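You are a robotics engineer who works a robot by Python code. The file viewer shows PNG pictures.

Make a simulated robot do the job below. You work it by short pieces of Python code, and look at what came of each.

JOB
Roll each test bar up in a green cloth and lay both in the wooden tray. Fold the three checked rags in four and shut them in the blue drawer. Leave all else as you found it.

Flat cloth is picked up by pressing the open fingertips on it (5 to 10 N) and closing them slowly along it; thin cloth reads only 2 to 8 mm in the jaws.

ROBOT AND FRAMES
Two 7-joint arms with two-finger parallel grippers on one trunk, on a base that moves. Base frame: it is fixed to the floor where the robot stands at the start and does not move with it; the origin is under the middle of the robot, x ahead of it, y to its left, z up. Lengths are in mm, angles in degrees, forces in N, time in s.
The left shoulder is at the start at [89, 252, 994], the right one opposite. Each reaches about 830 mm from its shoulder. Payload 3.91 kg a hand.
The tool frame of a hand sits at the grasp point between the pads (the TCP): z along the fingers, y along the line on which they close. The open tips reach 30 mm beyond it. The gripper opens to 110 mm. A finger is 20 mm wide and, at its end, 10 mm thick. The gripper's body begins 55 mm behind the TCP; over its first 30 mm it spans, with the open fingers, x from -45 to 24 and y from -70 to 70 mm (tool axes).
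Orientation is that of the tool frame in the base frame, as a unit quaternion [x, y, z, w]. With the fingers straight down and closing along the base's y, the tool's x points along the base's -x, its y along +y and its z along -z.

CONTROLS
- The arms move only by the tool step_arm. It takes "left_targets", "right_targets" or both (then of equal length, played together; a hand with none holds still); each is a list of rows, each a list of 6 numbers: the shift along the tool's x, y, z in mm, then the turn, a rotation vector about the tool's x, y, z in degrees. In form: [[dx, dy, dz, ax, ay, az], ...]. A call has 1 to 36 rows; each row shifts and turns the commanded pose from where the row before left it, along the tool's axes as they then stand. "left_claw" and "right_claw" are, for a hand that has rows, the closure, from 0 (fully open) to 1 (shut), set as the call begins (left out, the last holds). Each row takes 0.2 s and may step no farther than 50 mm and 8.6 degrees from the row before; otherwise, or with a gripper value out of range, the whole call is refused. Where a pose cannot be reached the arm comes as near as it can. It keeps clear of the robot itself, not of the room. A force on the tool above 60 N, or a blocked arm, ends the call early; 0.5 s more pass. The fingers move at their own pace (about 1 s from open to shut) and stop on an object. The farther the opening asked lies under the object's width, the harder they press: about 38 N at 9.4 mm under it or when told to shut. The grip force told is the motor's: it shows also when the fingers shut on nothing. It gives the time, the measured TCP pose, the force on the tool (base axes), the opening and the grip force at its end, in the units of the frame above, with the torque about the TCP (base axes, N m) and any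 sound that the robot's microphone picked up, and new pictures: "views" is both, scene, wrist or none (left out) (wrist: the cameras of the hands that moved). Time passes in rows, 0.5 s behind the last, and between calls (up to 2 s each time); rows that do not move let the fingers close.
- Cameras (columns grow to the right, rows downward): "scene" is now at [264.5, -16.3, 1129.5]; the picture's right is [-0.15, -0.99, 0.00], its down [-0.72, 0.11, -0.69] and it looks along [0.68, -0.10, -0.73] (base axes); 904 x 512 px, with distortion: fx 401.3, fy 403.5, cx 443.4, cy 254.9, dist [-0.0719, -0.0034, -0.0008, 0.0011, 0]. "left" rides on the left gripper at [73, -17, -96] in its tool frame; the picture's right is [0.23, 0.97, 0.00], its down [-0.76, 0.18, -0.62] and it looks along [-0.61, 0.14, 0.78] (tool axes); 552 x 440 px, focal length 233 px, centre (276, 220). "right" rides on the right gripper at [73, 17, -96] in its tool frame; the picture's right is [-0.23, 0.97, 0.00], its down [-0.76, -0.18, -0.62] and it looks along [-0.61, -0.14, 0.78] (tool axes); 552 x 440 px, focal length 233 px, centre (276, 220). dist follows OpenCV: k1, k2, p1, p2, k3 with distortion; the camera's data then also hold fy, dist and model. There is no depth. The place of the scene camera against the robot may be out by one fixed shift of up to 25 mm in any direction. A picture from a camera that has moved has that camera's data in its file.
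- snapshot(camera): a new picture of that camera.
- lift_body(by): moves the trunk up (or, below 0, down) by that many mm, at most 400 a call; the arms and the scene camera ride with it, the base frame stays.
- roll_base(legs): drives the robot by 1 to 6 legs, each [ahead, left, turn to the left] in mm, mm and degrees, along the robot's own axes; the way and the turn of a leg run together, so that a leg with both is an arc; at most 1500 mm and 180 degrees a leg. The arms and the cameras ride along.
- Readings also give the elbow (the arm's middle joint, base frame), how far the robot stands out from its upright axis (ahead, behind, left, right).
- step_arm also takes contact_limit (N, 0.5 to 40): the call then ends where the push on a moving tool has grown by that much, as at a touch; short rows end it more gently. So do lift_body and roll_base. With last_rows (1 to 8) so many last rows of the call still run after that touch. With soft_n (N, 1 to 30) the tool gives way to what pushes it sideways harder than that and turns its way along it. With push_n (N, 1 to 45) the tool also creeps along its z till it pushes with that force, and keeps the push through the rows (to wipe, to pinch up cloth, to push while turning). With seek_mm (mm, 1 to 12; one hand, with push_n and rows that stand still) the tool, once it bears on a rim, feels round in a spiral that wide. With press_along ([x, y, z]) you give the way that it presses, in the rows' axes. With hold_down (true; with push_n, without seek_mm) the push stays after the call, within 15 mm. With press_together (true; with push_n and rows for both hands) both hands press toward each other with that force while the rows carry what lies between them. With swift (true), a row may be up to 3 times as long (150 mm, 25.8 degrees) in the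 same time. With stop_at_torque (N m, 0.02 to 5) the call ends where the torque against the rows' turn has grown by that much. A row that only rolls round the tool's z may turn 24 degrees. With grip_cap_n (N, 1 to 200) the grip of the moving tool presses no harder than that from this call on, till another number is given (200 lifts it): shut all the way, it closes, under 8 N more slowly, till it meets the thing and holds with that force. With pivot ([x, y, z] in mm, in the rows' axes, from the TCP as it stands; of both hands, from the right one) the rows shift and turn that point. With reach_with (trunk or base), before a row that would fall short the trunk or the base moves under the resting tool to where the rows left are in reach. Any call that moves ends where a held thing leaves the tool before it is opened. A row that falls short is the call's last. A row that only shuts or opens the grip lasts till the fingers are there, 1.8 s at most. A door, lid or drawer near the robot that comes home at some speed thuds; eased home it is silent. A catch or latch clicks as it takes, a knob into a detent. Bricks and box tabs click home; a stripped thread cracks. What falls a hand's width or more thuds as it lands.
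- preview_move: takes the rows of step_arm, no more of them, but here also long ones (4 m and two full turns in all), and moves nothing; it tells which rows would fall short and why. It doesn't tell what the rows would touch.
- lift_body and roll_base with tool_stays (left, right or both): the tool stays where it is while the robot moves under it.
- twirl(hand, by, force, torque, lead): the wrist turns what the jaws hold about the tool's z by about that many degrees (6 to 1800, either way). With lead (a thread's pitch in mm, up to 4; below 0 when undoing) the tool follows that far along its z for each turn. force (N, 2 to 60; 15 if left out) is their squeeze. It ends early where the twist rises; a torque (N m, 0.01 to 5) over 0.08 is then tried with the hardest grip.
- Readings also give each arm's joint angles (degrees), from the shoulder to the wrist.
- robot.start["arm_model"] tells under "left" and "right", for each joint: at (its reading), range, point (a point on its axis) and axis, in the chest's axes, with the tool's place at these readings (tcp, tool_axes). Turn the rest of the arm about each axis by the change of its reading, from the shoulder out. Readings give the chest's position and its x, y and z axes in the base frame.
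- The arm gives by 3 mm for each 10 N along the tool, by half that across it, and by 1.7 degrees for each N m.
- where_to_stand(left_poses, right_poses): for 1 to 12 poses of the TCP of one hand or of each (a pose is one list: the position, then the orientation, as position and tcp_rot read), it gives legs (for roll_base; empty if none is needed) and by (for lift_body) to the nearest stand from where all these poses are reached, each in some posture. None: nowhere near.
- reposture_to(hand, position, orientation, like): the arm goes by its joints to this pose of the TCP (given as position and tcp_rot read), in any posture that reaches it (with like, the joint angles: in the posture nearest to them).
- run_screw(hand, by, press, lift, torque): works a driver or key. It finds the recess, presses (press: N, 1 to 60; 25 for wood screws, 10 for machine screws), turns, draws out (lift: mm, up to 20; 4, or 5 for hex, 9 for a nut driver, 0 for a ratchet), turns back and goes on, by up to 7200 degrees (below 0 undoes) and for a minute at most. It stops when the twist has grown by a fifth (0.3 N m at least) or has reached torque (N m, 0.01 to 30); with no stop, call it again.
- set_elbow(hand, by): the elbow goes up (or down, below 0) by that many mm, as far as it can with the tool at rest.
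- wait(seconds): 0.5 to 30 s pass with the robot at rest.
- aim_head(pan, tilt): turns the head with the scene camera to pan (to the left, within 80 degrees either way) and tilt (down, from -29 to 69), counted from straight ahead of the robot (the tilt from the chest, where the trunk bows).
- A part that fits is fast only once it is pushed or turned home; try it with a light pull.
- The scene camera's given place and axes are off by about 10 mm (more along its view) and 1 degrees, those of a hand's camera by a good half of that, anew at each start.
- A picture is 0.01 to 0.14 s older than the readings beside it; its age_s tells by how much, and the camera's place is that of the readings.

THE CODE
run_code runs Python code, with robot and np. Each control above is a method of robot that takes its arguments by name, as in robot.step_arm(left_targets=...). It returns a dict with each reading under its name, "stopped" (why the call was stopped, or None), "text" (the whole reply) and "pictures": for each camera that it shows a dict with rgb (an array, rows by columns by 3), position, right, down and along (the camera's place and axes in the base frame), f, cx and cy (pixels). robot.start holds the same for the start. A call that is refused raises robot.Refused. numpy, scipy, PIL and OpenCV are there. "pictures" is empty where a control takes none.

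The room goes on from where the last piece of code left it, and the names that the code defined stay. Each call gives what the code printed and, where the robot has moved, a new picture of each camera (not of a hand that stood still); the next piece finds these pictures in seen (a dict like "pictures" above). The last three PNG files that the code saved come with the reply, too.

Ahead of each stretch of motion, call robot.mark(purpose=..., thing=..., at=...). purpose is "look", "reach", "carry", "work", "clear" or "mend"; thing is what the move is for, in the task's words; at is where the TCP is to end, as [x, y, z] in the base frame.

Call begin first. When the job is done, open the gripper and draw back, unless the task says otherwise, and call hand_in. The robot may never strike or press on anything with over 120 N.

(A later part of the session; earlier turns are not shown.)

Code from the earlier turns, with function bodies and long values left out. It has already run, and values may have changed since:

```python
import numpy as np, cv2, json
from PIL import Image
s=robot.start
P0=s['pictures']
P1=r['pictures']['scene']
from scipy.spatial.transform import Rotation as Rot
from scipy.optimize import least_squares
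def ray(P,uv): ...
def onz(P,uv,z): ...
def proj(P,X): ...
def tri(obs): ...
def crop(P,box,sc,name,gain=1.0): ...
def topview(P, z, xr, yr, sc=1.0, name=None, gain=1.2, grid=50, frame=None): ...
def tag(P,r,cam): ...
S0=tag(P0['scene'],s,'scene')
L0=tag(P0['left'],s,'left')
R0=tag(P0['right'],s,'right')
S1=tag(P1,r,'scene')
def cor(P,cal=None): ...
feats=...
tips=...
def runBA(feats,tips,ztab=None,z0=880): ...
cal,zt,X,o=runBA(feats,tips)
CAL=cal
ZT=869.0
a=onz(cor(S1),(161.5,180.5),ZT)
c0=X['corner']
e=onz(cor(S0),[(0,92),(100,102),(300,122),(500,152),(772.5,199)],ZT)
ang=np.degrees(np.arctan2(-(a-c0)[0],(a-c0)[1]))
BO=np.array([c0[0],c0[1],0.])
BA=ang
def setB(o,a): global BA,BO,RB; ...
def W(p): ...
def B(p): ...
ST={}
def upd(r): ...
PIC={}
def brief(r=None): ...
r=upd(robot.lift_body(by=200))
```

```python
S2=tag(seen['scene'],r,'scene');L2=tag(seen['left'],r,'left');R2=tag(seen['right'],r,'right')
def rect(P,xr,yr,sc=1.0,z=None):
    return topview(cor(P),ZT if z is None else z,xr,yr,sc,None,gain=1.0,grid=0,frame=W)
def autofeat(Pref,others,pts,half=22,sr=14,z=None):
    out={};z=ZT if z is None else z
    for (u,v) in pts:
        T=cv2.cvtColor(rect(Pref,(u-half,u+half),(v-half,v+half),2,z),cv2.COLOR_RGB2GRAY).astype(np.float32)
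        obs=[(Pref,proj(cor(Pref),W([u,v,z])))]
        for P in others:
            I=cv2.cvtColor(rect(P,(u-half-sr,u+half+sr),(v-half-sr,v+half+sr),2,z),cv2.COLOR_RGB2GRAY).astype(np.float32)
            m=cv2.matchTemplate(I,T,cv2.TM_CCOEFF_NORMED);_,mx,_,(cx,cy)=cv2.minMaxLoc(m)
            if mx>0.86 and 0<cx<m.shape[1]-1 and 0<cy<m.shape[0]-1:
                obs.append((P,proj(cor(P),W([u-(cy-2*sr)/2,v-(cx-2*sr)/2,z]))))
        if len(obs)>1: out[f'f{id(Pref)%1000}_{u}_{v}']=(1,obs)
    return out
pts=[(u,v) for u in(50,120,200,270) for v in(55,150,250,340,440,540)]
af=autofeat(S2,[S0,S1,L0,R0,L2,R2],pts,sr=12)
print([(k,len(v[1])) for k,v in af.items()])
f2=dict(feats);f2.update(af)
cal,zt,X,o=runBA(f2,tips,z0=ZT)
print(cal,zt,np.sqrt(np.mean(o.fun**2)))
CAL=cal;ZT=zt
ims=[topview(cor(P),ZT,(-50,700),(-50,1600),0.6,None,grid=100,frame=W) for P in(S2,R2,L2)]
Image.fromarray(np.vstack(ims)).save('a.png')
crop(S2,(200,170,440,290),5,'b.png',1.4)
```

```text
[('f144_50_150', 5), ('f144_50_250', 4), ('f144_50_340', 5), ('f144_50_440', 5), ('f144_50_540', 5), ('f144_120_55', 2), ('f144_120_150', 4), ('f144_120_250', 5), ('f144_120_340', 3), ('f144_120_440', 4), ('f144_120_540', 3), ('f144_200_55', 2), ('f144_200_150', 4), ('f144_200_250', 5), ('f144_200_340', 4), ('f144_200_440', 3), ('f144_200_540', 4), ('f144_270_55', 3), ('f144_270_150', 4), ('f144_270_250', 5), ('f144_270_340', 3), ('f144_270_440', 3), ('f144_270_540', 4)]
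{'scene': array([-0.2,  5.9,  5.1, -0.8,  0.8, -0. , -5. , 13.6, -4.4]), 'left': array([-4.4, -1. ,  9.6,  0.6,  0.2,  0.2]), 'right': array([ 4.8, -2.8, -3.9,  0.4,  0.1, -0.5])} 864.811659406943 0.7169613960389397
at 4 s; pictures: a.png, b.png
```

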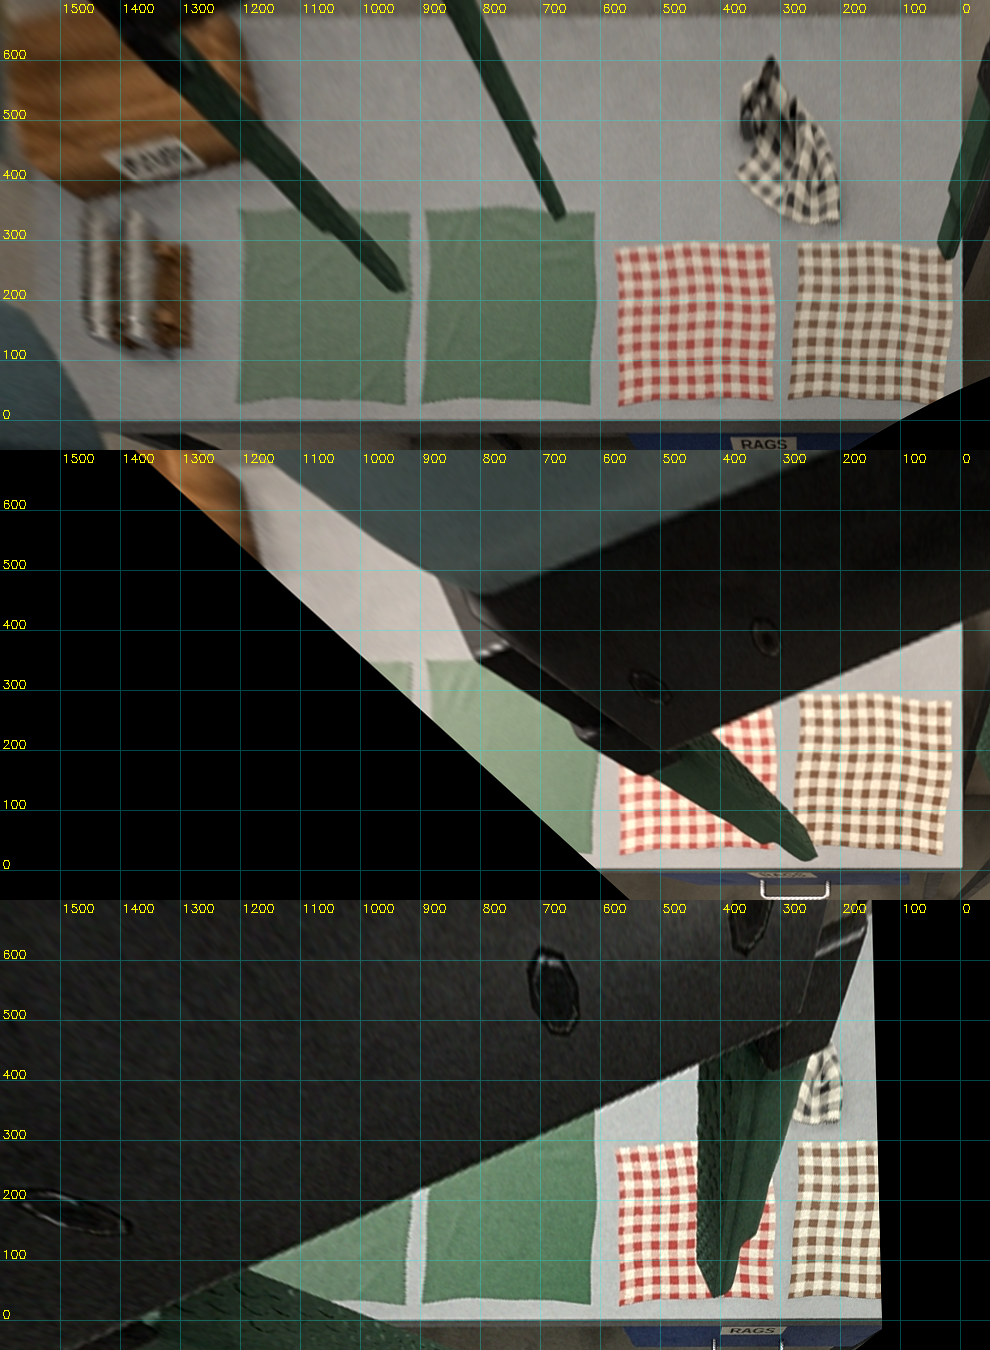

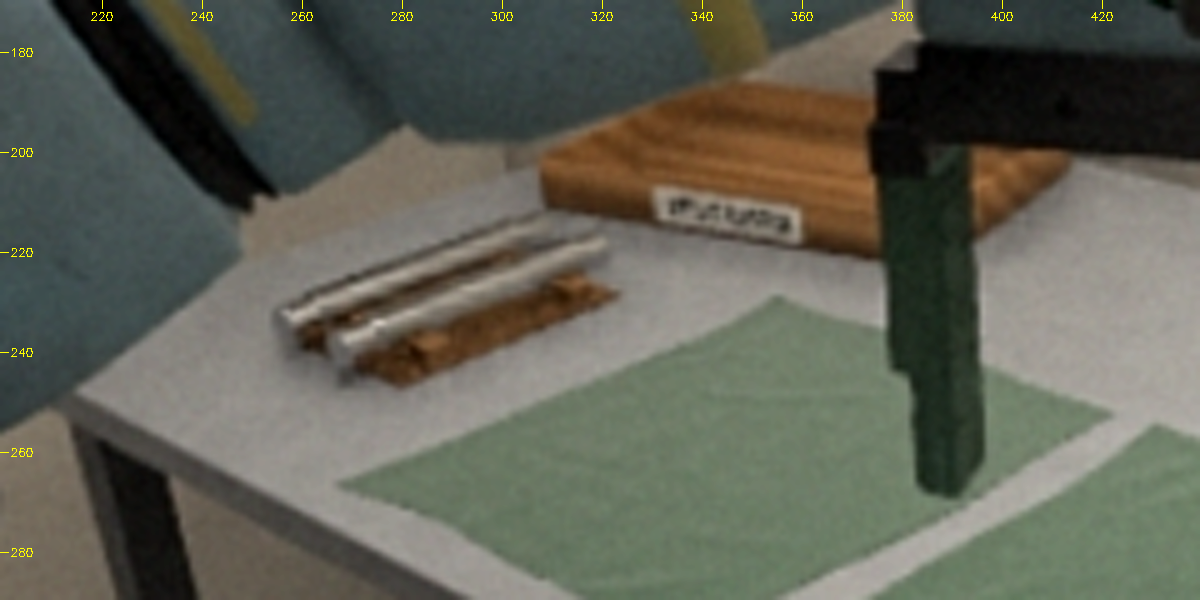

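```python
def leg_to(u,v,head=None):
    x,y,th=ST['robot x, y, heading'];head=BA if head is None else BA+head
    d=W([u,v,0])[:2]-[x,y];dth=head-th
    a=np.radians(-(th+dth/2));k=np.sinc(np.radians(dth/2)/np.pi)
    l=np.array([[np.cos(a),-np.sin(a)],[np.sin(a),np.cos(a)]])@d/k
    return [float(l[0]),float(l[1]),float(dth)]
def base(): 
    x,y,th=ST['robot x, y, heading'];return B([x,y,0])[:2],round(th-BA,2)
lg=leg_to(-340,1062);print(lg)
robot.mark(purpose="reach",thing="test bars and green cloths",at=W([235,1172,1199]).tolist())
r=upd(robot.roll_base(legs=[lg]));print(r['text']);print(base())
r=upd(robot.aim_head(pan=8,tilt=36));brief()
```

```text
[476.7045991179618, 832.4838771967433, -24.188365955988587]
clock: 11.8
left_position: [1206.8, 574.8, 1201.5]
left_tcp_rot: [0.205, 0.979, -0.003, 0.001]
left_wrist_force: [-0.1, 0.2, -0.2]
left_moment: [-0.03, -0.01, 0.0]
left_gripper_width: 109.9
left_gripper_force: 0.1
left_joint angles: [119.5, 13.9, -68.6, 61.8, 87.1, -114.8, 49.2]
left_elbow: [1096.0, 833.1, 1262.1]
right_position: [981.1, 215.2, 1134.0]
right_tcp_rot: [0.209, 0.978, 0.004, 0.004]
right_wrist_force: [0.0, 0.0, 0.0]
right_moment: [0.01, 0.0, -0.01]
right_gripper_width: 109.9
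right_gripper_force: 0.1
right_joint angles: [105.4, 47.2, -61.0, 92.1, 87.6, -115.0, 43.8]
right_elbow: [706.9, 149.0, 1192.0]
trunk travel left (down, up): [-454.0, 60.0]
robot x, y, heading: [635.2, 702.9, -23.7]
stands out: [630.0, 280.0, 380.0, 560.0]
chest position: [659.7, 693.7, 1203.8]
chest axes: [[0.859, -0.3813, -0.3416], [0.4055, 0.9141, -0.0007], [0.3126, -0.1379, 0.9398]]
head pan, tilt: [11.9, 25.9]
(array([-340.1, 1053.2]), np.float64(0.59))
t=12.9 stop=None
 left B=[ 233.3 1170.6 1201.4] z=[   0.   -0. -100.] y=[ -1. 100.  -0.] F=[-0.   0.1 -0.2] w=109.9 g=0.1 q=[ 120.   14.  -69.   62.   87. -115.   49.]
 right B=[ 175.3  749.9 1133.7] z=[   1.    1. -100.] y=[ -0. 100.   1.] F=[0.  0.2 0. ] w=109.9 g=0.1 q=[ 105.   47.  -61.   92.   88. -115.   44.]
at 13 s; pictures: scene, right, left
```

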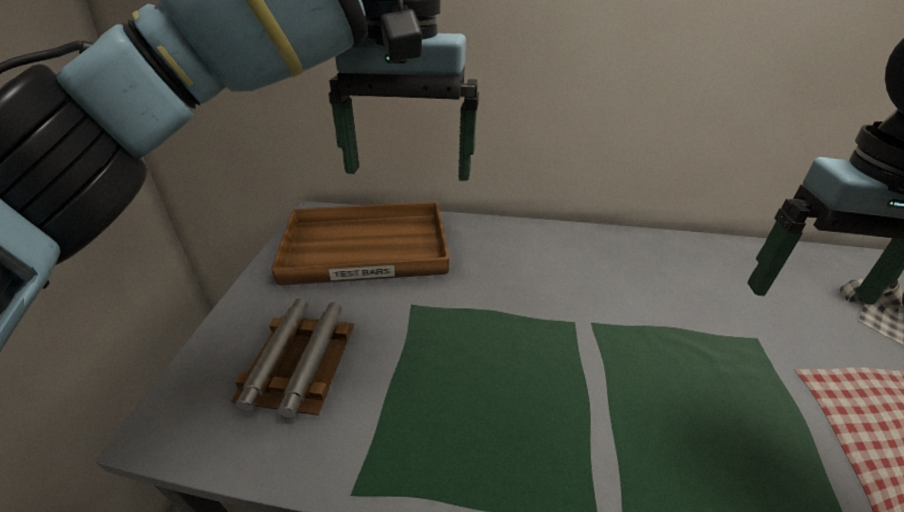

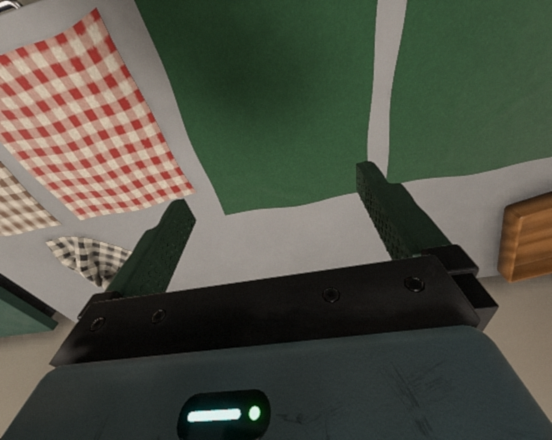

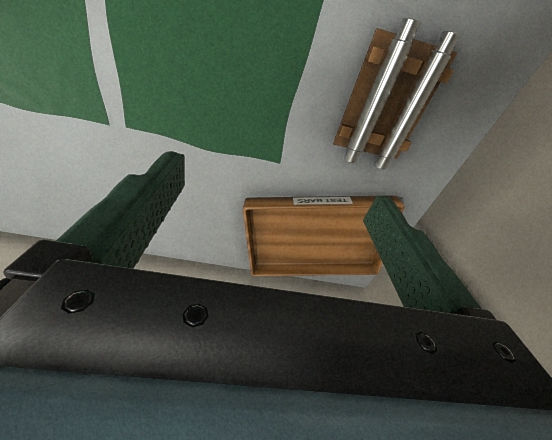

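```python
def grab():
    for c in seen: PIC[c]=tag(seen[c],ST,c)
    return PIC.get('scene'),PIC.get('left'),PIC.get('right')
S3,L3,R3=grab()
crop(S3,(200,270,380,440),6,'a.png',1.5)
crop(L3,(310,0,490,180),6,'b.png',1.4)
ims=[topview(cor(P),ZT,(-50,700),(500,1600),0.6,None,grid=100,frame=W,gain=1.4) for P in(S3,L3,R3,S2)]
Image.fromarray(np.vstack([np.hstack(ims[:2]),np.hstack(ims[2:])])).save('c.png')
```

```text
at 13 s; pictures: a.png, b.png, c.png
```

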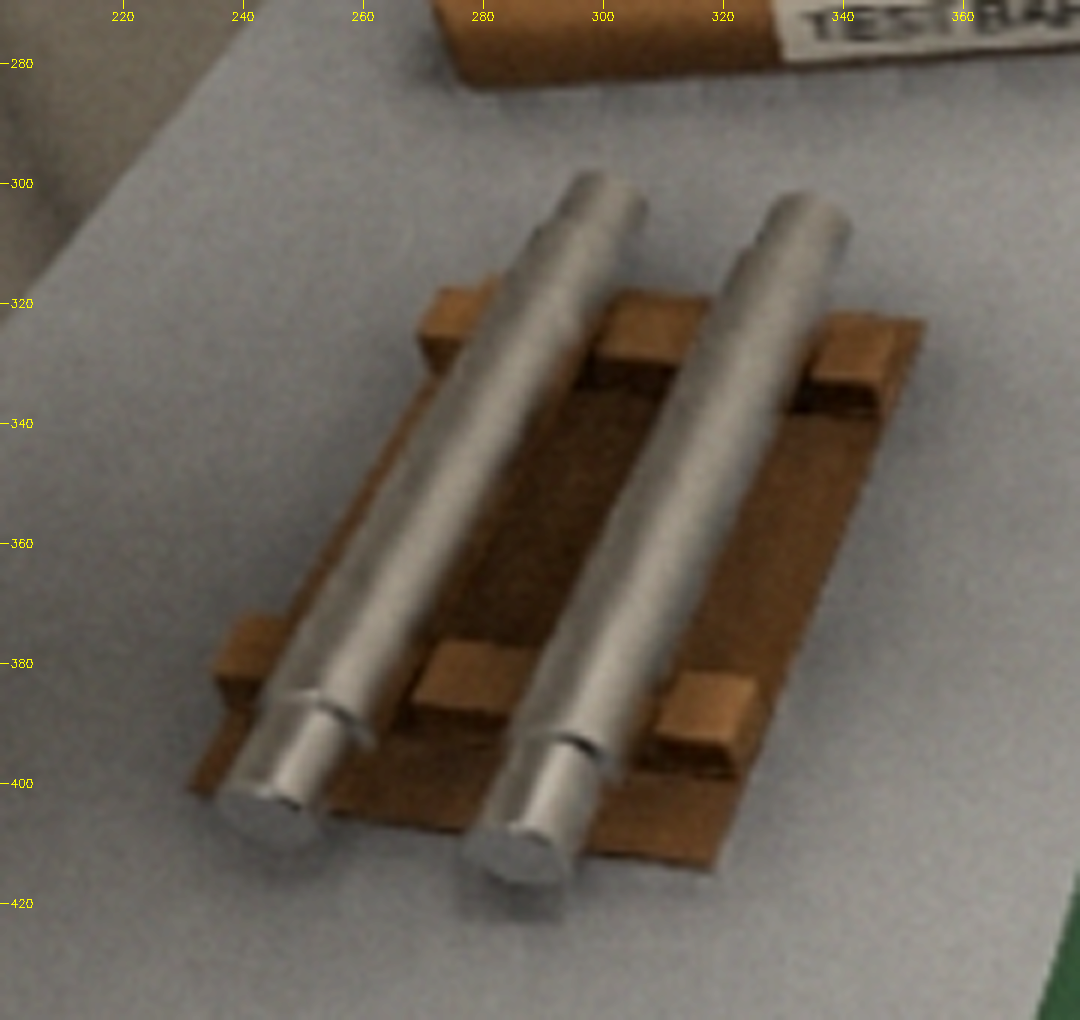

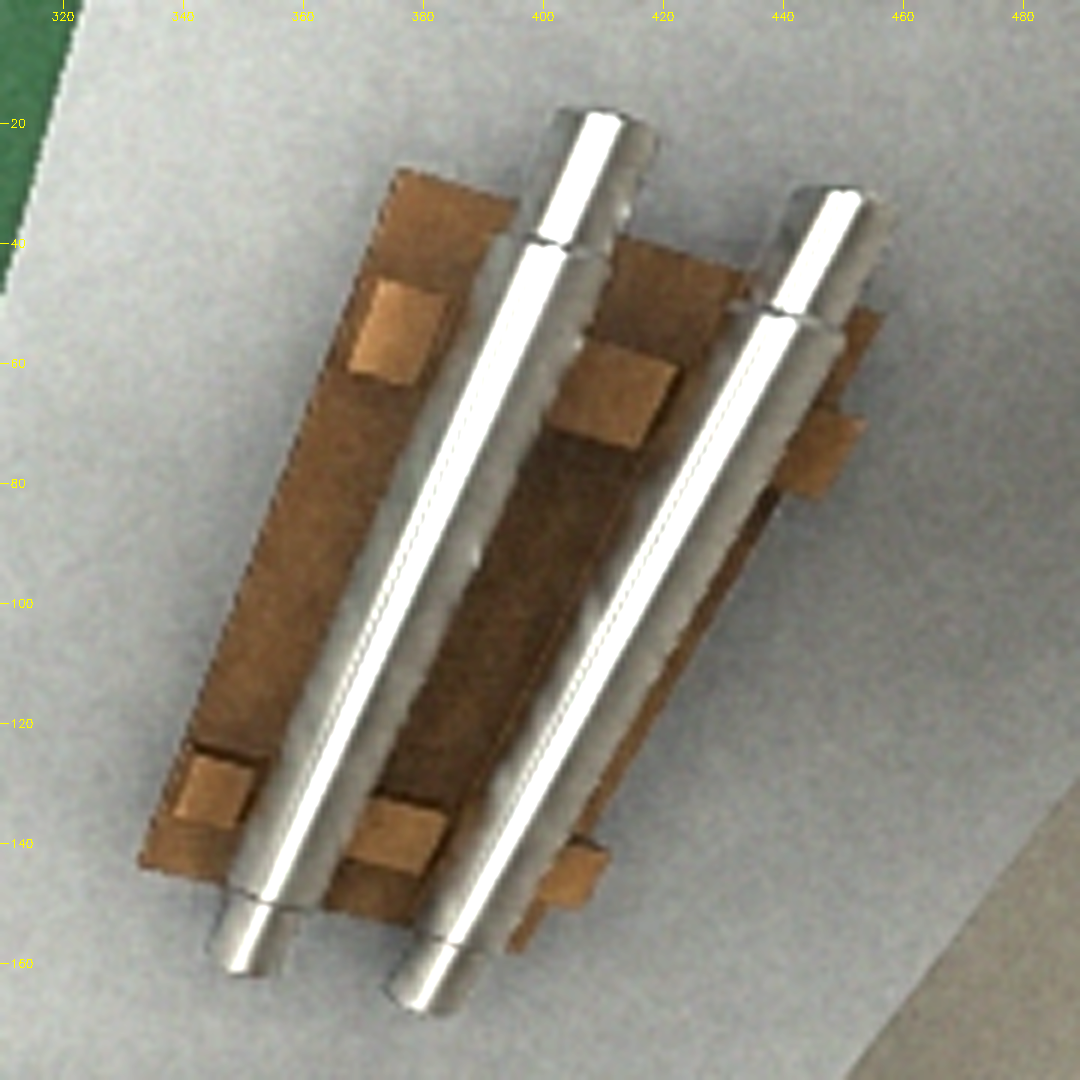

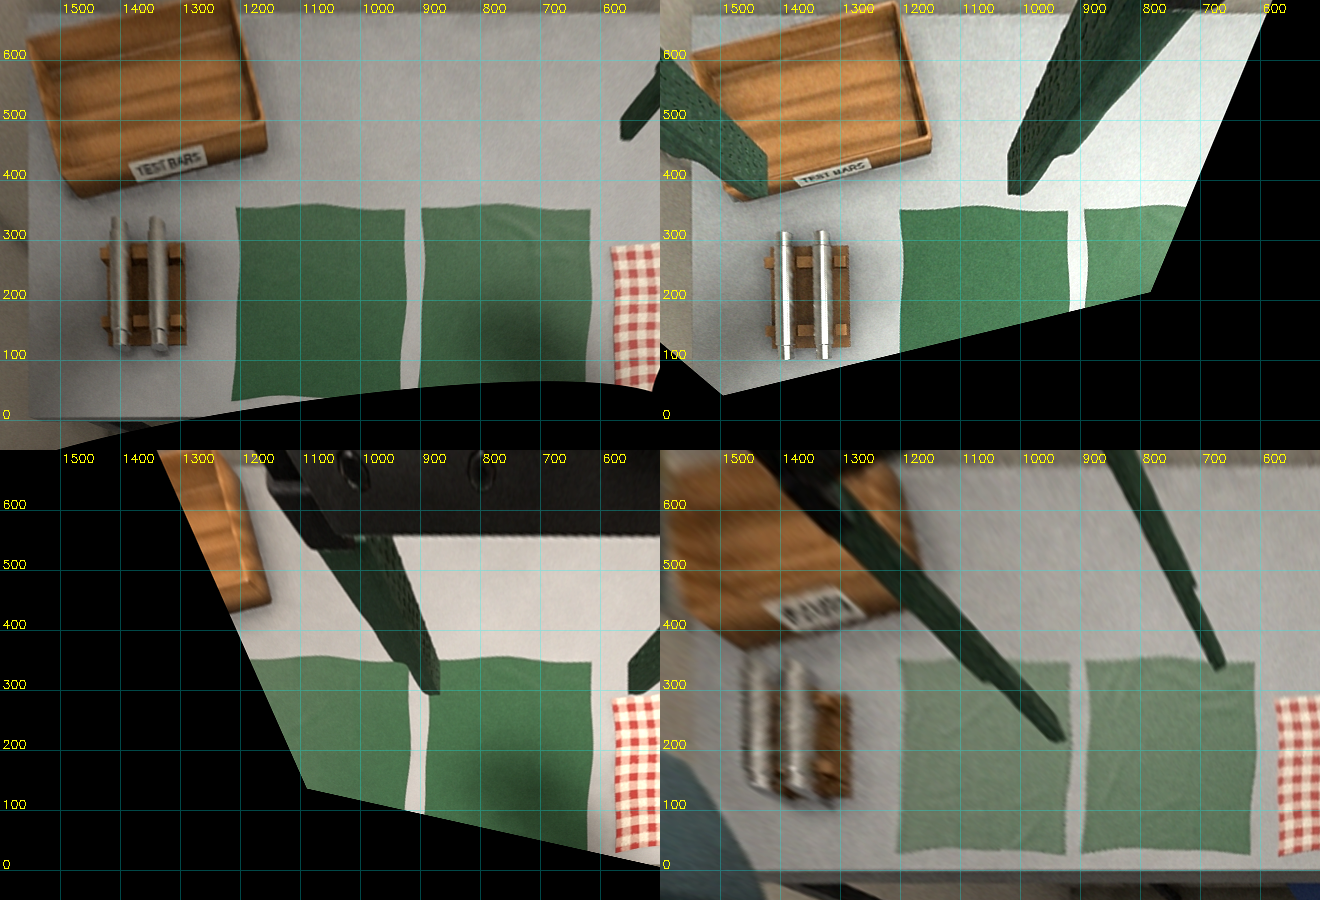

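```python
def subcorner(P,uv,w=4):
    g=cv2.cvtColor(P['rgb'],cv2.COLOR_RGB2GRAY)
    c=cv2.cornerSubPix(g,np.array([[uv]],np.float32),(w,w),(-1,-1),(3,40,0.01))[0,0]
    return c if np.linalg.norm(c-uv)<3 else np.array(uv,float)
af2=autofeat(R3,[S3,L3,S2,R2,L2],[(340,620),(340,905),(340,1200),(280,565),(200,540),(270,340),(150,420),(270,480),(240,420)],sr=14)
af3=autofeat(L3,[S3,S2,R3],[(345,1200),(345,910),(200,910)],sr=14)
print([(k,len(v[1])) for k,v in {**af2,**af3}.items()])
f3=dict(f2);f3.update(af2);f3.update(af3)
f3.update({'rackFR':(0,[(S3,(318.5,414)),(L3,(376,27.5))]),'rackBR':(0,[(S3,(354,323)),(L3,(332.5,143.5))]),'rackFL':(0,[(S3,(231,401)),(L3,(457,51.5))]),
 'g2FL':(1,[(S3,(351,495)),(S2,(267,266.5))])})
cal,zt,X,o=runBA(f3,tips,z0=ZT)
print(cal,zt,np.sqrt(np.mean(o.fun**2)));CAL=cal;ZT=zt
for k in('rackFR','rackBR','rackFL','g2FL','corner'):print(k,B(X[k]))
def T(*obs):
    x,e=tri([(cor(P),uv) for P,uv in obs]);return B(x),e
print('bar1 near',T((S3,(286,411.5)),(L3,(410,22))),'far',T((S3,(334,307)),(L3,(350.5,158))))
print('bar2 near',T((S3,(244.5,405.5)),(L3,(450,34.5))),'far',T((S3,(300,303.5)),(L3,(380.5,165))))
print('block',T((S3,(325,382)),(L3,(373,46))),T((S3,(321.5,392.5)),(L3,(373,46))))
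topview(cor(L3),892,(80,330),(1260,1460),4,'a.png',grid=20,frame=W,gain=1.3)
topview(cor(S3),892,(80,330),(1260,1460),4,'b.png',grid=20,frame=W,gain=1.5)
crop(S3,(250,185,470,300),5,'c.png',1.5)
```

```text
[('f304_340_620', 3), ('f304_200_540', 4), ('f304_270_340', 2), ('f304_150_420', 2), ('f304_270_480', 4), ('f304_240_420', 2), ('f240_345_1200', 3), ('f240_345_910', 3)]
{'scene': array([-6.2, 11.7,  9.4, -0.7,  0.8, -0.1, -5. ,  7.4,  1.1]), 'left': array([-4.5, -1.6,  9.3,  0.3,  0.3,  0.3]), 'right': array([ 5.3, -3.5, -3.9,  0. , -0.2, -0.7])} 862.5082356284794 0.7623241958166469
rackFR [ 124.3 1285.2  868.7]
rackBR [ 291.1 1288.3  870.2]
rackFL [ 121.3 1413.   870. ]
g2FL [  33.4 1213.5  862.3]
corner [  6.1  -3.4 862.4]
bar1 near (array([ 110.3, 1320.4,  887.1]), [array([1.3, 0.3]), array([1.4, 0.1])]) far (array([ 302.2, 1323.4,  890.6]), [array([0.8, 0.2]), array([0.8, 0.2])])
bar2 near (array([ 109.1, 1380. ,  886.8]), [array([0.7, 0.3]), array([0.8, 0.1])]) far (array([ 302.3, 1383.7,  889.3]), [array([0.8, 0.3]), array([0.8, 0.2])])
block (array([ 146.1, 1276.5,  911.5]), [array([0.7, 0.2]), array([0.8, 0.1])]) (array([ 144.9, 1284.9,  888. ]), [array([1.1, 0.2]), array([1.1, 0.1])])
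at 13 s; pictures: a.png, b.png, c.png
```

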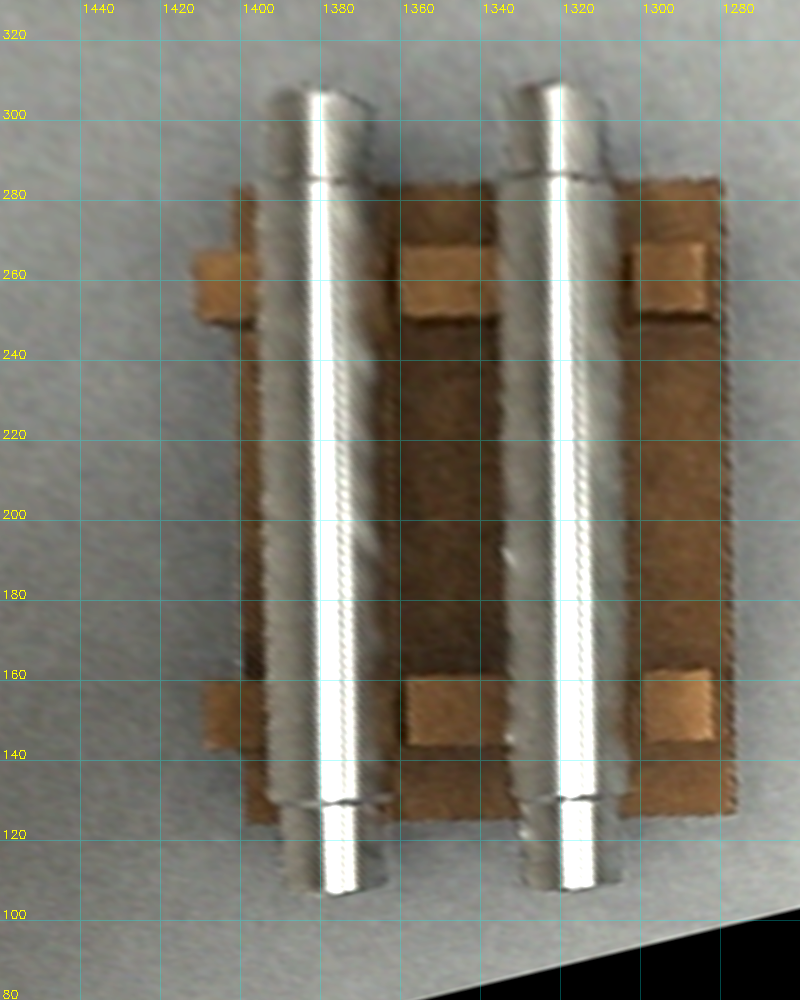

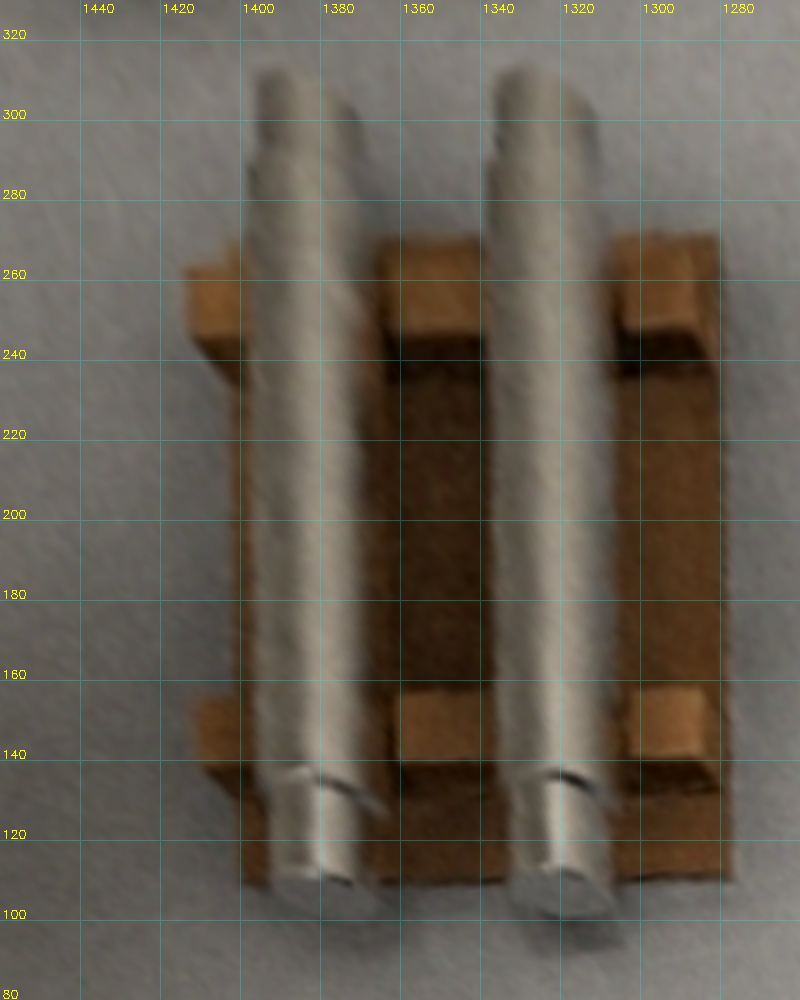

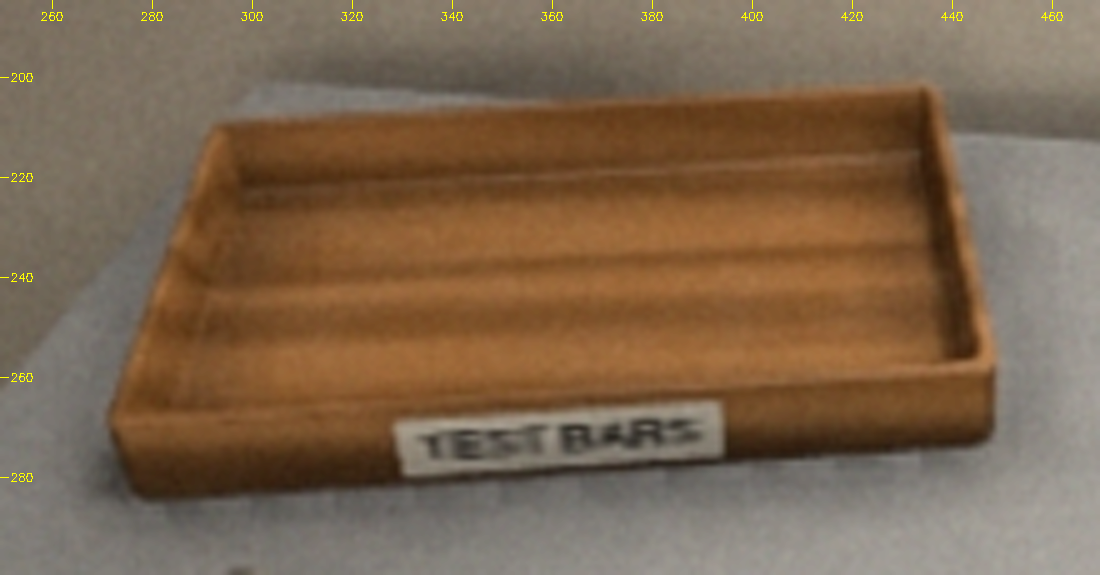

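```python
from scipy.spatial.transform import Slerp
D0=np.diag([-1.,1,-1])
def ori(yaw=0,lean=0,side=0):
    # fingers down; yaw about up; lean>0: gripper body leans to +u (fingers point back); side>0: body leans to +v
    return Rot.from_euler('y',lean,degrees=True).as_matrix()@Rot.from_euler('x',-side,degrees=True).as_matrix()@Rot.from_euler('z',yaw,degrees=True).as_matrix()@D0
def meas(h): return B(ST[h+'_position']),RB.T@Rot.from_quat(ST[h+'_tcp_rot']).as_matrix()
CMD={}
def sync(hs=('left','right')):
    for h in hs: CMD[h]=meas(h)
sync()
def dense(keys,rad):
    # keys: [(p,R)], corner rounding by quadratic bezier; returns arrays of p and key-parameter
    P=[np.array(k[0],float) for k in keys];n=len(P);out=[]
    def lin(t):
        i=min(int(t),n-2);return P[i]+(t-i)*(P[i+1]-P[i])
    ts=np.linspace(0,n-1,(n-1)*80+1);pts=np.array([lin(t) for t in ts])
    for i in range(1,n-1):
        la=np.linalg.norm(P[i]-P[i-1]);lb=np.linalg.norm(P[i+1]-P[i])
        if la<1e-6 or lb<1e-6 or rad<=0: continue
        fa=min(.5,rad/la);fb=min(.5,rad/lb);A=lin(i-fa);C=lin(i+fb)
        for j,t in enumerate(ts):
            if i-fa<t<i+fb:
                q=.5*(t-(i-fa))/fa if t<=i else .5+.5*(t-i)/fb
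                pts[j]=(1-q)**2*A+2*q*(1-q)*P[i]+q*q*C
    Rs=Slerp(np.arange(n),Rot.from_matrix([k[1] for k in keys]))(ts)
    return pts,Rs
def plan(paths,v=200,w=38,rad=40,n=None,ease=(1,1),swift=False):
    D={};cost={}
    for h,keys in paths.items():
        pts,Rs=dense([CMD[h]]+list(keys),rad);D[h]=(pts,Rs)
        cost[h]=np.maximum(np.linalg.norm(np.diff(pts,axis=0),axis=1)/v,np.degrees((Rs[:-1].inv()*Rs[1:]).magnitude())/w)+1e-7
    if len(paths)==2 and len(paths['left'])==len(paths['right']):
        c=np.maximum(cost['left'],cost['right']);cost={h:c for h in paths}
    Tt=max(c.sum() for c in cost.values())/0.2
    ramp=[.4,.75]
    N=n or max(1,int(np.ceil(Tt+.85*sum(ease)-1e-6)))
    wt=np.ones(N)
    for i,a in enumerate(ramp):
        if i<N:
            if ease[0]: wt[i]=min(wt[i],a)
            if ease[1]: wt[-1-i]=min(wt[-1-i],a)
    fr=np.cumsum(wt)/wt.sum();out={}
    for h in paths:
        pts,Rs=D[h];cs=np.r_[0,np.cumsum(cost[h])];cs/=cs[-1]
        idx=np.clip(np.interp(fr,cs,np.arange(len(cs))),0,len(cs)-1)
        pp=np.stack([np.interp(idx,np.arange(len(cs)),pts[:,k]) for k in range(3)],1)
        out[h]=list(zip(pp,Slerp(np.arange(len(cs)),Rs)(idx).as_matrix()))
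    return out
def torows(start,poses):
    p,R=start;rows=[]
    for q,Q in poses:
        rows.append([float(x) for x in np.r_[R.T@(np.array(q)-p),np.degrees(Rot.from_matrix(R.T@Q).as_rotvec())]]);p,R=np.array(q,float),Q
    return rows
def width2claw(wd): return float(np.clip(1-wd/110,0,1))
def play(poses,wl=None,wr=None,show=True,**kw):
    N=len(next(iter(poses.values())));r=None
    for a in range(0,N,36):
        args=dict(kw)
        for h in poses:
            args[h+'_targets']=torows(CMD[h],poses[h][a:a+36])
            wd=wl if h=='left' else wr
            if wd is not None and a==0: args[h+'_claw']=width2claw(wd)
        r=upd(robot.step_arm(**args))
        for h in poses:
            q=poses[h][a:a+36][-1];CMD[h]=(np.array(q[0],float),q[1])
        if r['stopped'] or 'push_n' in kw or 'soft_n' in kw:
            sync(list(poses));
            if r['stopped']: break
    if show:
        brief(r)
        for h in poses: print('  err',h,meas(h)[0]-CMD[h][0],round(np.degrees(Rot.from_matrix(meas(h)[1].T@CMD[h][1]).magnitude()),1),'rows',N)
    ex=[l for l in r['text'].split('\n') if not l.startswith(('clock','left_','right_','trunk','robot x','stands','chest','head'))]
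    if ex: print('  TEXT',ex)
    return r
def go(left=None,right=None,wl=None,wr=None,v=200,w=38,rad=40,n=None,ease=(1,1),show=True,**kw):
    paths={h:k for h,k in(('left',left),('right',right)) if k is not None}
    return play(plan(paths,v,w,rad,n,ease),wl,wr,show,**kw)
def prev(left=None,right=None):
    args={}
    for h,k in(('left',left),('right',right)):
        if k is not None: args[h+'_targets']=torows(CMD[h],k)
    r=robot.preview_move(**args);print(r['text']);return r
def mark(purpose,thing,at): robot.mark(purpose=purpose,thing=thing,at=[float(x) for x in W(at)])
def snap(c): 
    r=robot.snapshot(camera=c);PIC[c]=tag(r['pictures'][c],ST,c);return PIC[c]
ZC=862.0
r_=prev(left=[([206,1321,990],ori(1)),([206,1321,905],ori(1)),([206,1321,960],ori(1)),([125,1072,960],ori(-90)),([125,1072,895],ori(-90)),([50,1130,892],ori(-90)),([170,1130,920],ori(-90,50))])
print([k for k in r_])
prev(right=[([50,1010,960],ori(90)),([50,1010,892],ori(90)),([170,1010,920],ori(90,50))])
```

```text
left hand would fall short: row 7 (row 7: joint 6 at its end (1 is at the shoulder); short by 9.0 mm and 3.0 degrees; the last pose is in reach with the trunk moved by -50.0 mm; with reach_with the robot looks for a place from which the rows are in reach)
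['stopped', 'text', 'left hand would fall short', 'pictures']
right hand would fall short: row 3 (row 3: joint 6 at its end (1 is at the shoulder); short by 11.0 mm and 5.0 degrees; the last pose is in reach with the trunk moved by -50.0 mm; with reach_with the robot looks for a place from which the rows are in reach)
at 13 s; pictures: scene
```

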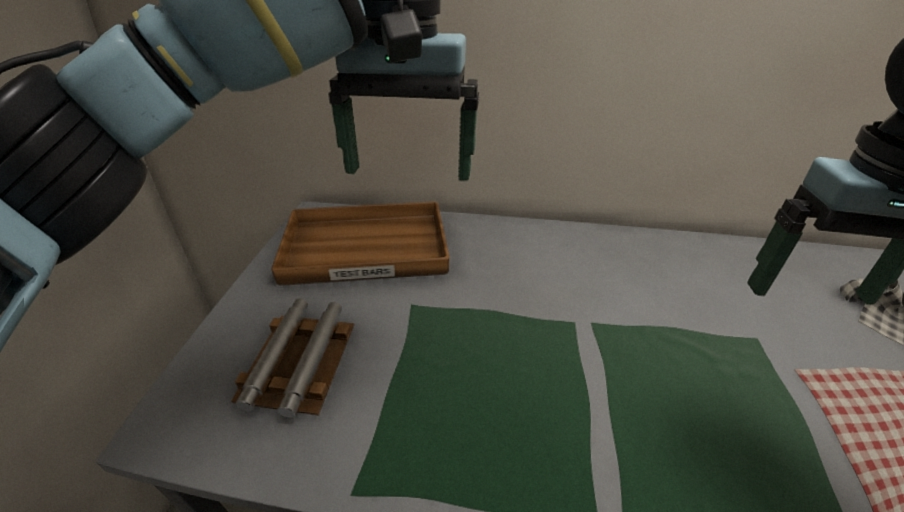

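```python
mark("reach","first test bar",[206,1321,907])
go(left=[([212,1305,1060],ori(1)),([206,1321,965],ori(1))],wl=52,v=210)
def draw(P,lines,name=None,sc=2,gain=1.3,box=None):
    C=cor(P);im=cv2.resize(P['rgb'],None,fx=sc,fy=sc,interpolation=cv2.INTER_CUBIC);im=np.clip(im*float(gain),0,255).astype(np.uint8)
    for l in lines:
        l=np.array(l,float).reshape(-1,3)
        if len(l)>1: l=np.vstack([np.linspace(a,b,8) for a,b in zip(l[:-1],l[1:])])
        uv=(proj(C,W(l))+.5)*sc-.5
        if len(l)==1: cv2.drawMarker(im,tuple(int(x) for x in uv[0]),(255,0,255),0,9,1)
        else:
            for a,b in zip(uv[:-1],uv[1:]):
                if a[0]>-5e3 and b[0]>-5e3: cv2.line(im,tuple(int(x) for x in a),tuple(int(x) for x in b),(255,0,255),1,cv2.LINE_AA)
    if box: im=im[box[1]*sc:box[3]*sc,box[0]*sc:box[2]*sc]
    if name: Image.fromarray(im).save(name)
    return im
L4=snap('left')
topview(cor(L4),888,(80,330),(1260,1460),4,'a.png',grid=20,frame=W,gain=1.3);
```

```text
t=15.2 stop=None
 left B=[ 206.6 1321.3  965. ] z=[   0.   -0. -100.] y=[ -1. 100.  -0.] F=[0.1 0.1 0.1] w=52.2 g=0.1 q=[104.  43. -89.  87.  86. -87.  45.]
 right B=[ 175.2  750.  1133.8] z=[   1.    1. -100.] y=[ -0. 100.   1.] F=[-0.1 -0.2 -0.1] w=109.9 g=0.1 q=[ 105.   47.  -61.   92.   88. -115.   44.]
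  err left [0.6 0.3 0. ] 0.3 rows 9
  TEXT ["left joints allow a turn about the tool's z of: [210.0, -130.0]"]
at 15 s; pictures: scene, left, a.png
```

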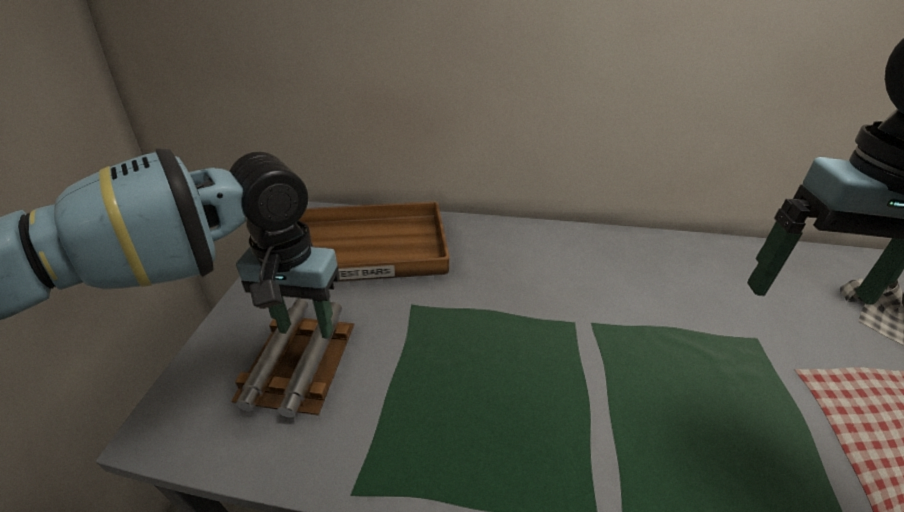

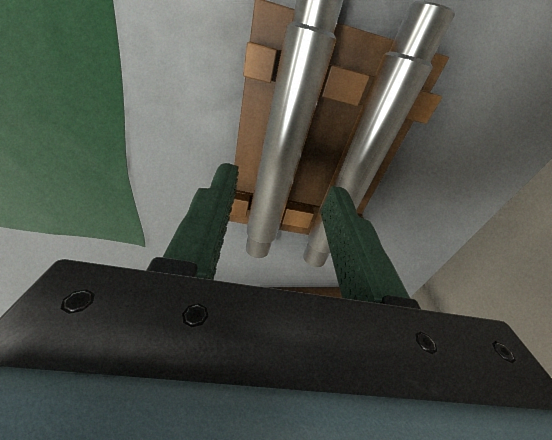

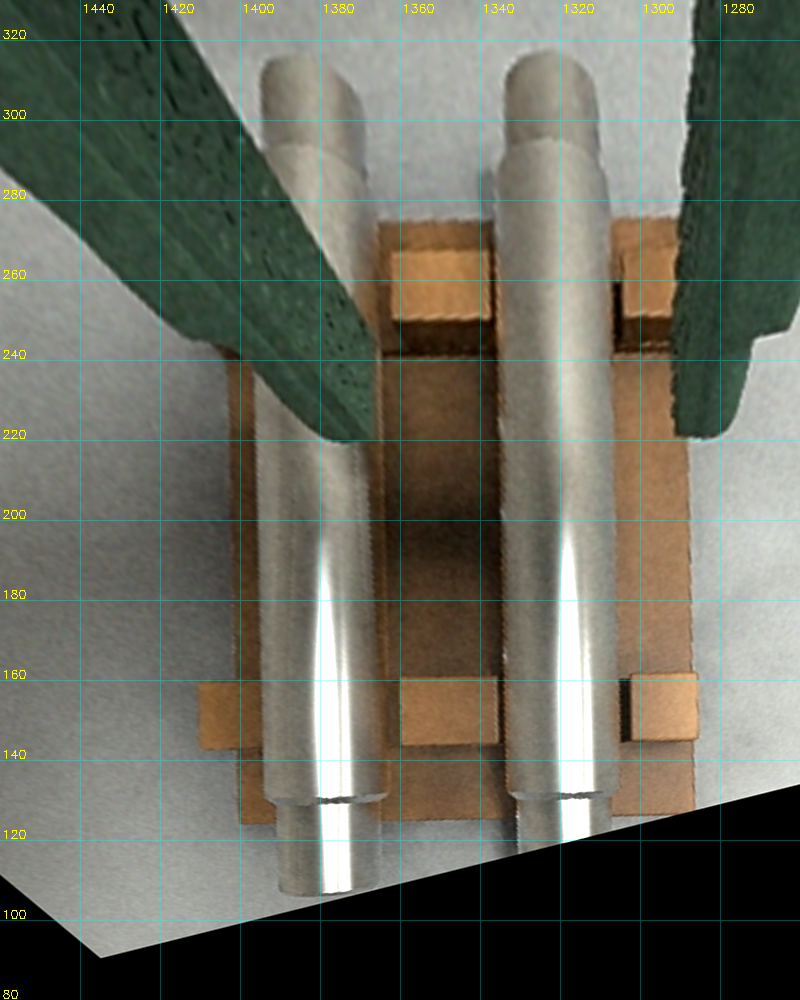

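```python
mark("reach","first test bar",[207,1321.5,907])
go(left=[([207,1321.5,907],ori(1))],v=110)
def hold(hs,n=1,**kw):
    return play({h:[CMD[h]]*n for h in hs},**kw)
hold(['left'],1,wl=0)
mark("carry","first test bar",[123,1072,900])
go(left=[([207,1321.5,950],ori(1))],v=110)
```

```text
t=16.6 stop=None
 left B=[ 207.8 1321.   906.7] z=[   0.   -0. -100.] y=[ -1. 100.  -0.] F=[-0.2  0.   0.1] w=52.2 g=0.0 q=[ 99.  42. -90.  84.  82. -82.  44.]
 right B=[ 175.2  750.  1133.8] z=[   1.    1. -100.] y=[ -0. 100.   1.] F=[-0.2 -0.1 -0.1] w=109.9 g=0.0 q=[ 105.   47.  -61.   92.   88. -115.   44.]
  err left [ 0.8 -0.5 -0.3] 0.3 rows 5
  TEXT ["left joints allow a turn about the tool's z of: [210.0, -130.0]"]
t=17.4 stop=None
 left B=[ 207.8 1320.8  906.7] z=[   0.   -0. -100.] y=[ -2. 100.  -0.] F=[-0.3 -0.3  0.2] w=28.9 g=38.2 q=[ 99.  42. -90.  84.  82. -82.  44.]
 right B=[ 175.3  749.9 1133.6] z=[   1.    1. -100.] y=[ -0. 100.   1.] F=[-0.1 -0.   0. ] w=109.9 g=0.0 q=[ 105.   47.  -61.   92.   88. -115.   44.]
  err left [ 0.8 -0.7 -0.3] 0.2 rows 1
  TEXT ["left joints allow a turn about the tool's z of: [210.0, -130.0]"]
t=18.6 stop=None
 left B=[ 207.5 1322.   950.3] z=[   0.   -0. -100.] y=[ -1. 100.  -0.] F=[-0.4 -0.2 -9.4] w=28.9 g=38.2 q=[103.  43. -89.  87.  85. -86.  44.]
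 right B=[ 176.   750.1 1133.7] z=[   1.    1. -100.] y=[ -0. 100.   1.] F=[-0.   0.1  0. ] w=109.9 g=0.1 q=[ 106.   47.  -61.   92.   88. -115.   44.]
  err left [0.5 0.5 0.3] 0.3 rows 4
  TEXT ["left joints allow a turn about the tool's z of: [210.0, -130.0]"]
at 19 s; pictures: scene, left
```

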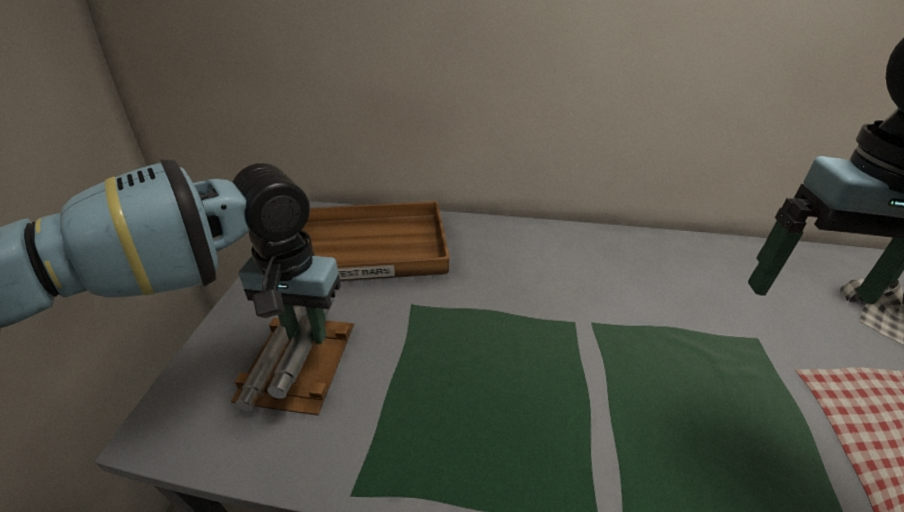

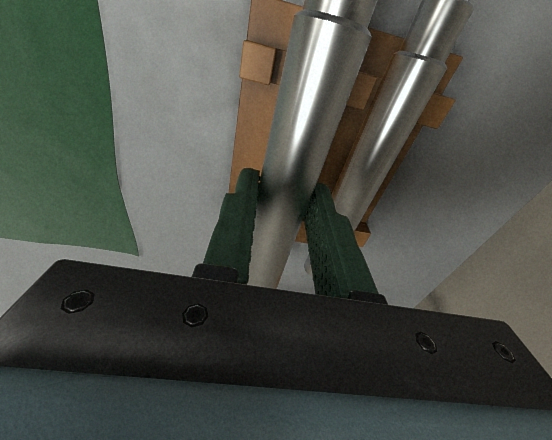

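```python
upd(robot.aim_head(pan=0,tilt=54))
S4=PIC['scene']
def greenmask(im):
    hsv=cv2.cvtColor(im,cv2.COLOR_RGB2HSV);return ((hsv[...,0]>45)&(hsv[...,0]<85)&(hsv[...,1]>55)).astype(np.uint8)
im=rect(S4,(-20,400),(580,1260),1,ZC);m=greenmask(im)
for v in(1200,1170,1130,1100,1072,1040,1010,980,945, 885,850,800,760,720,680,635):
    c=np.nonzero(m[:,1260-v])[0];print(v,400-c.max(),400-c.min(),end=' | ')
print()
for u in(45,80,120,200,280,340):
    c=np.nonzero(np.diff(m[400-u].astype(int)))[0];print(u,1260-c)
topview(cor(S4),ZC,(-30,420),(560,1300),1.7,'a.png',grid=50,frame=W,gain=1.5);
```

```text
1200 36 353 | 1170 40 353 | 1130 44 357 | 1100 42 359 | 1072 41 361 | 1040 41 358 | 1010 40 354 | 980 38 350 | 945 34 352 | 885 38 356 | 850 43 352 | 800 45 358 | 760 42 359 | 720 41 355 | 680 40 344 | 635 35 351 | 
45 [1214  934  904  623]
80 [1210  934  900  624]
120 [1207  932  897  622]
200 [1205  923  895  745  744  664  662  634  633  632  631  624  623  615]
280 [1199  927  890  785  783  754  750  745  744  726  723  703  702  699  689  688  686  684  677  671  669  666  664  663  660  658  657  656  655  654  640
  635  631  630  629  628  626  621]
340 [1205  927  893  796  795  766  764  763  759  758  755  753  747  744  739  736  731  729  728  724  721  702  699  695  693  688  684  682  679  677  674
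  672  665  663  659  652  644  640  639  636  631  624  622  616]
at 20 s; pictures: scene, a.png
```

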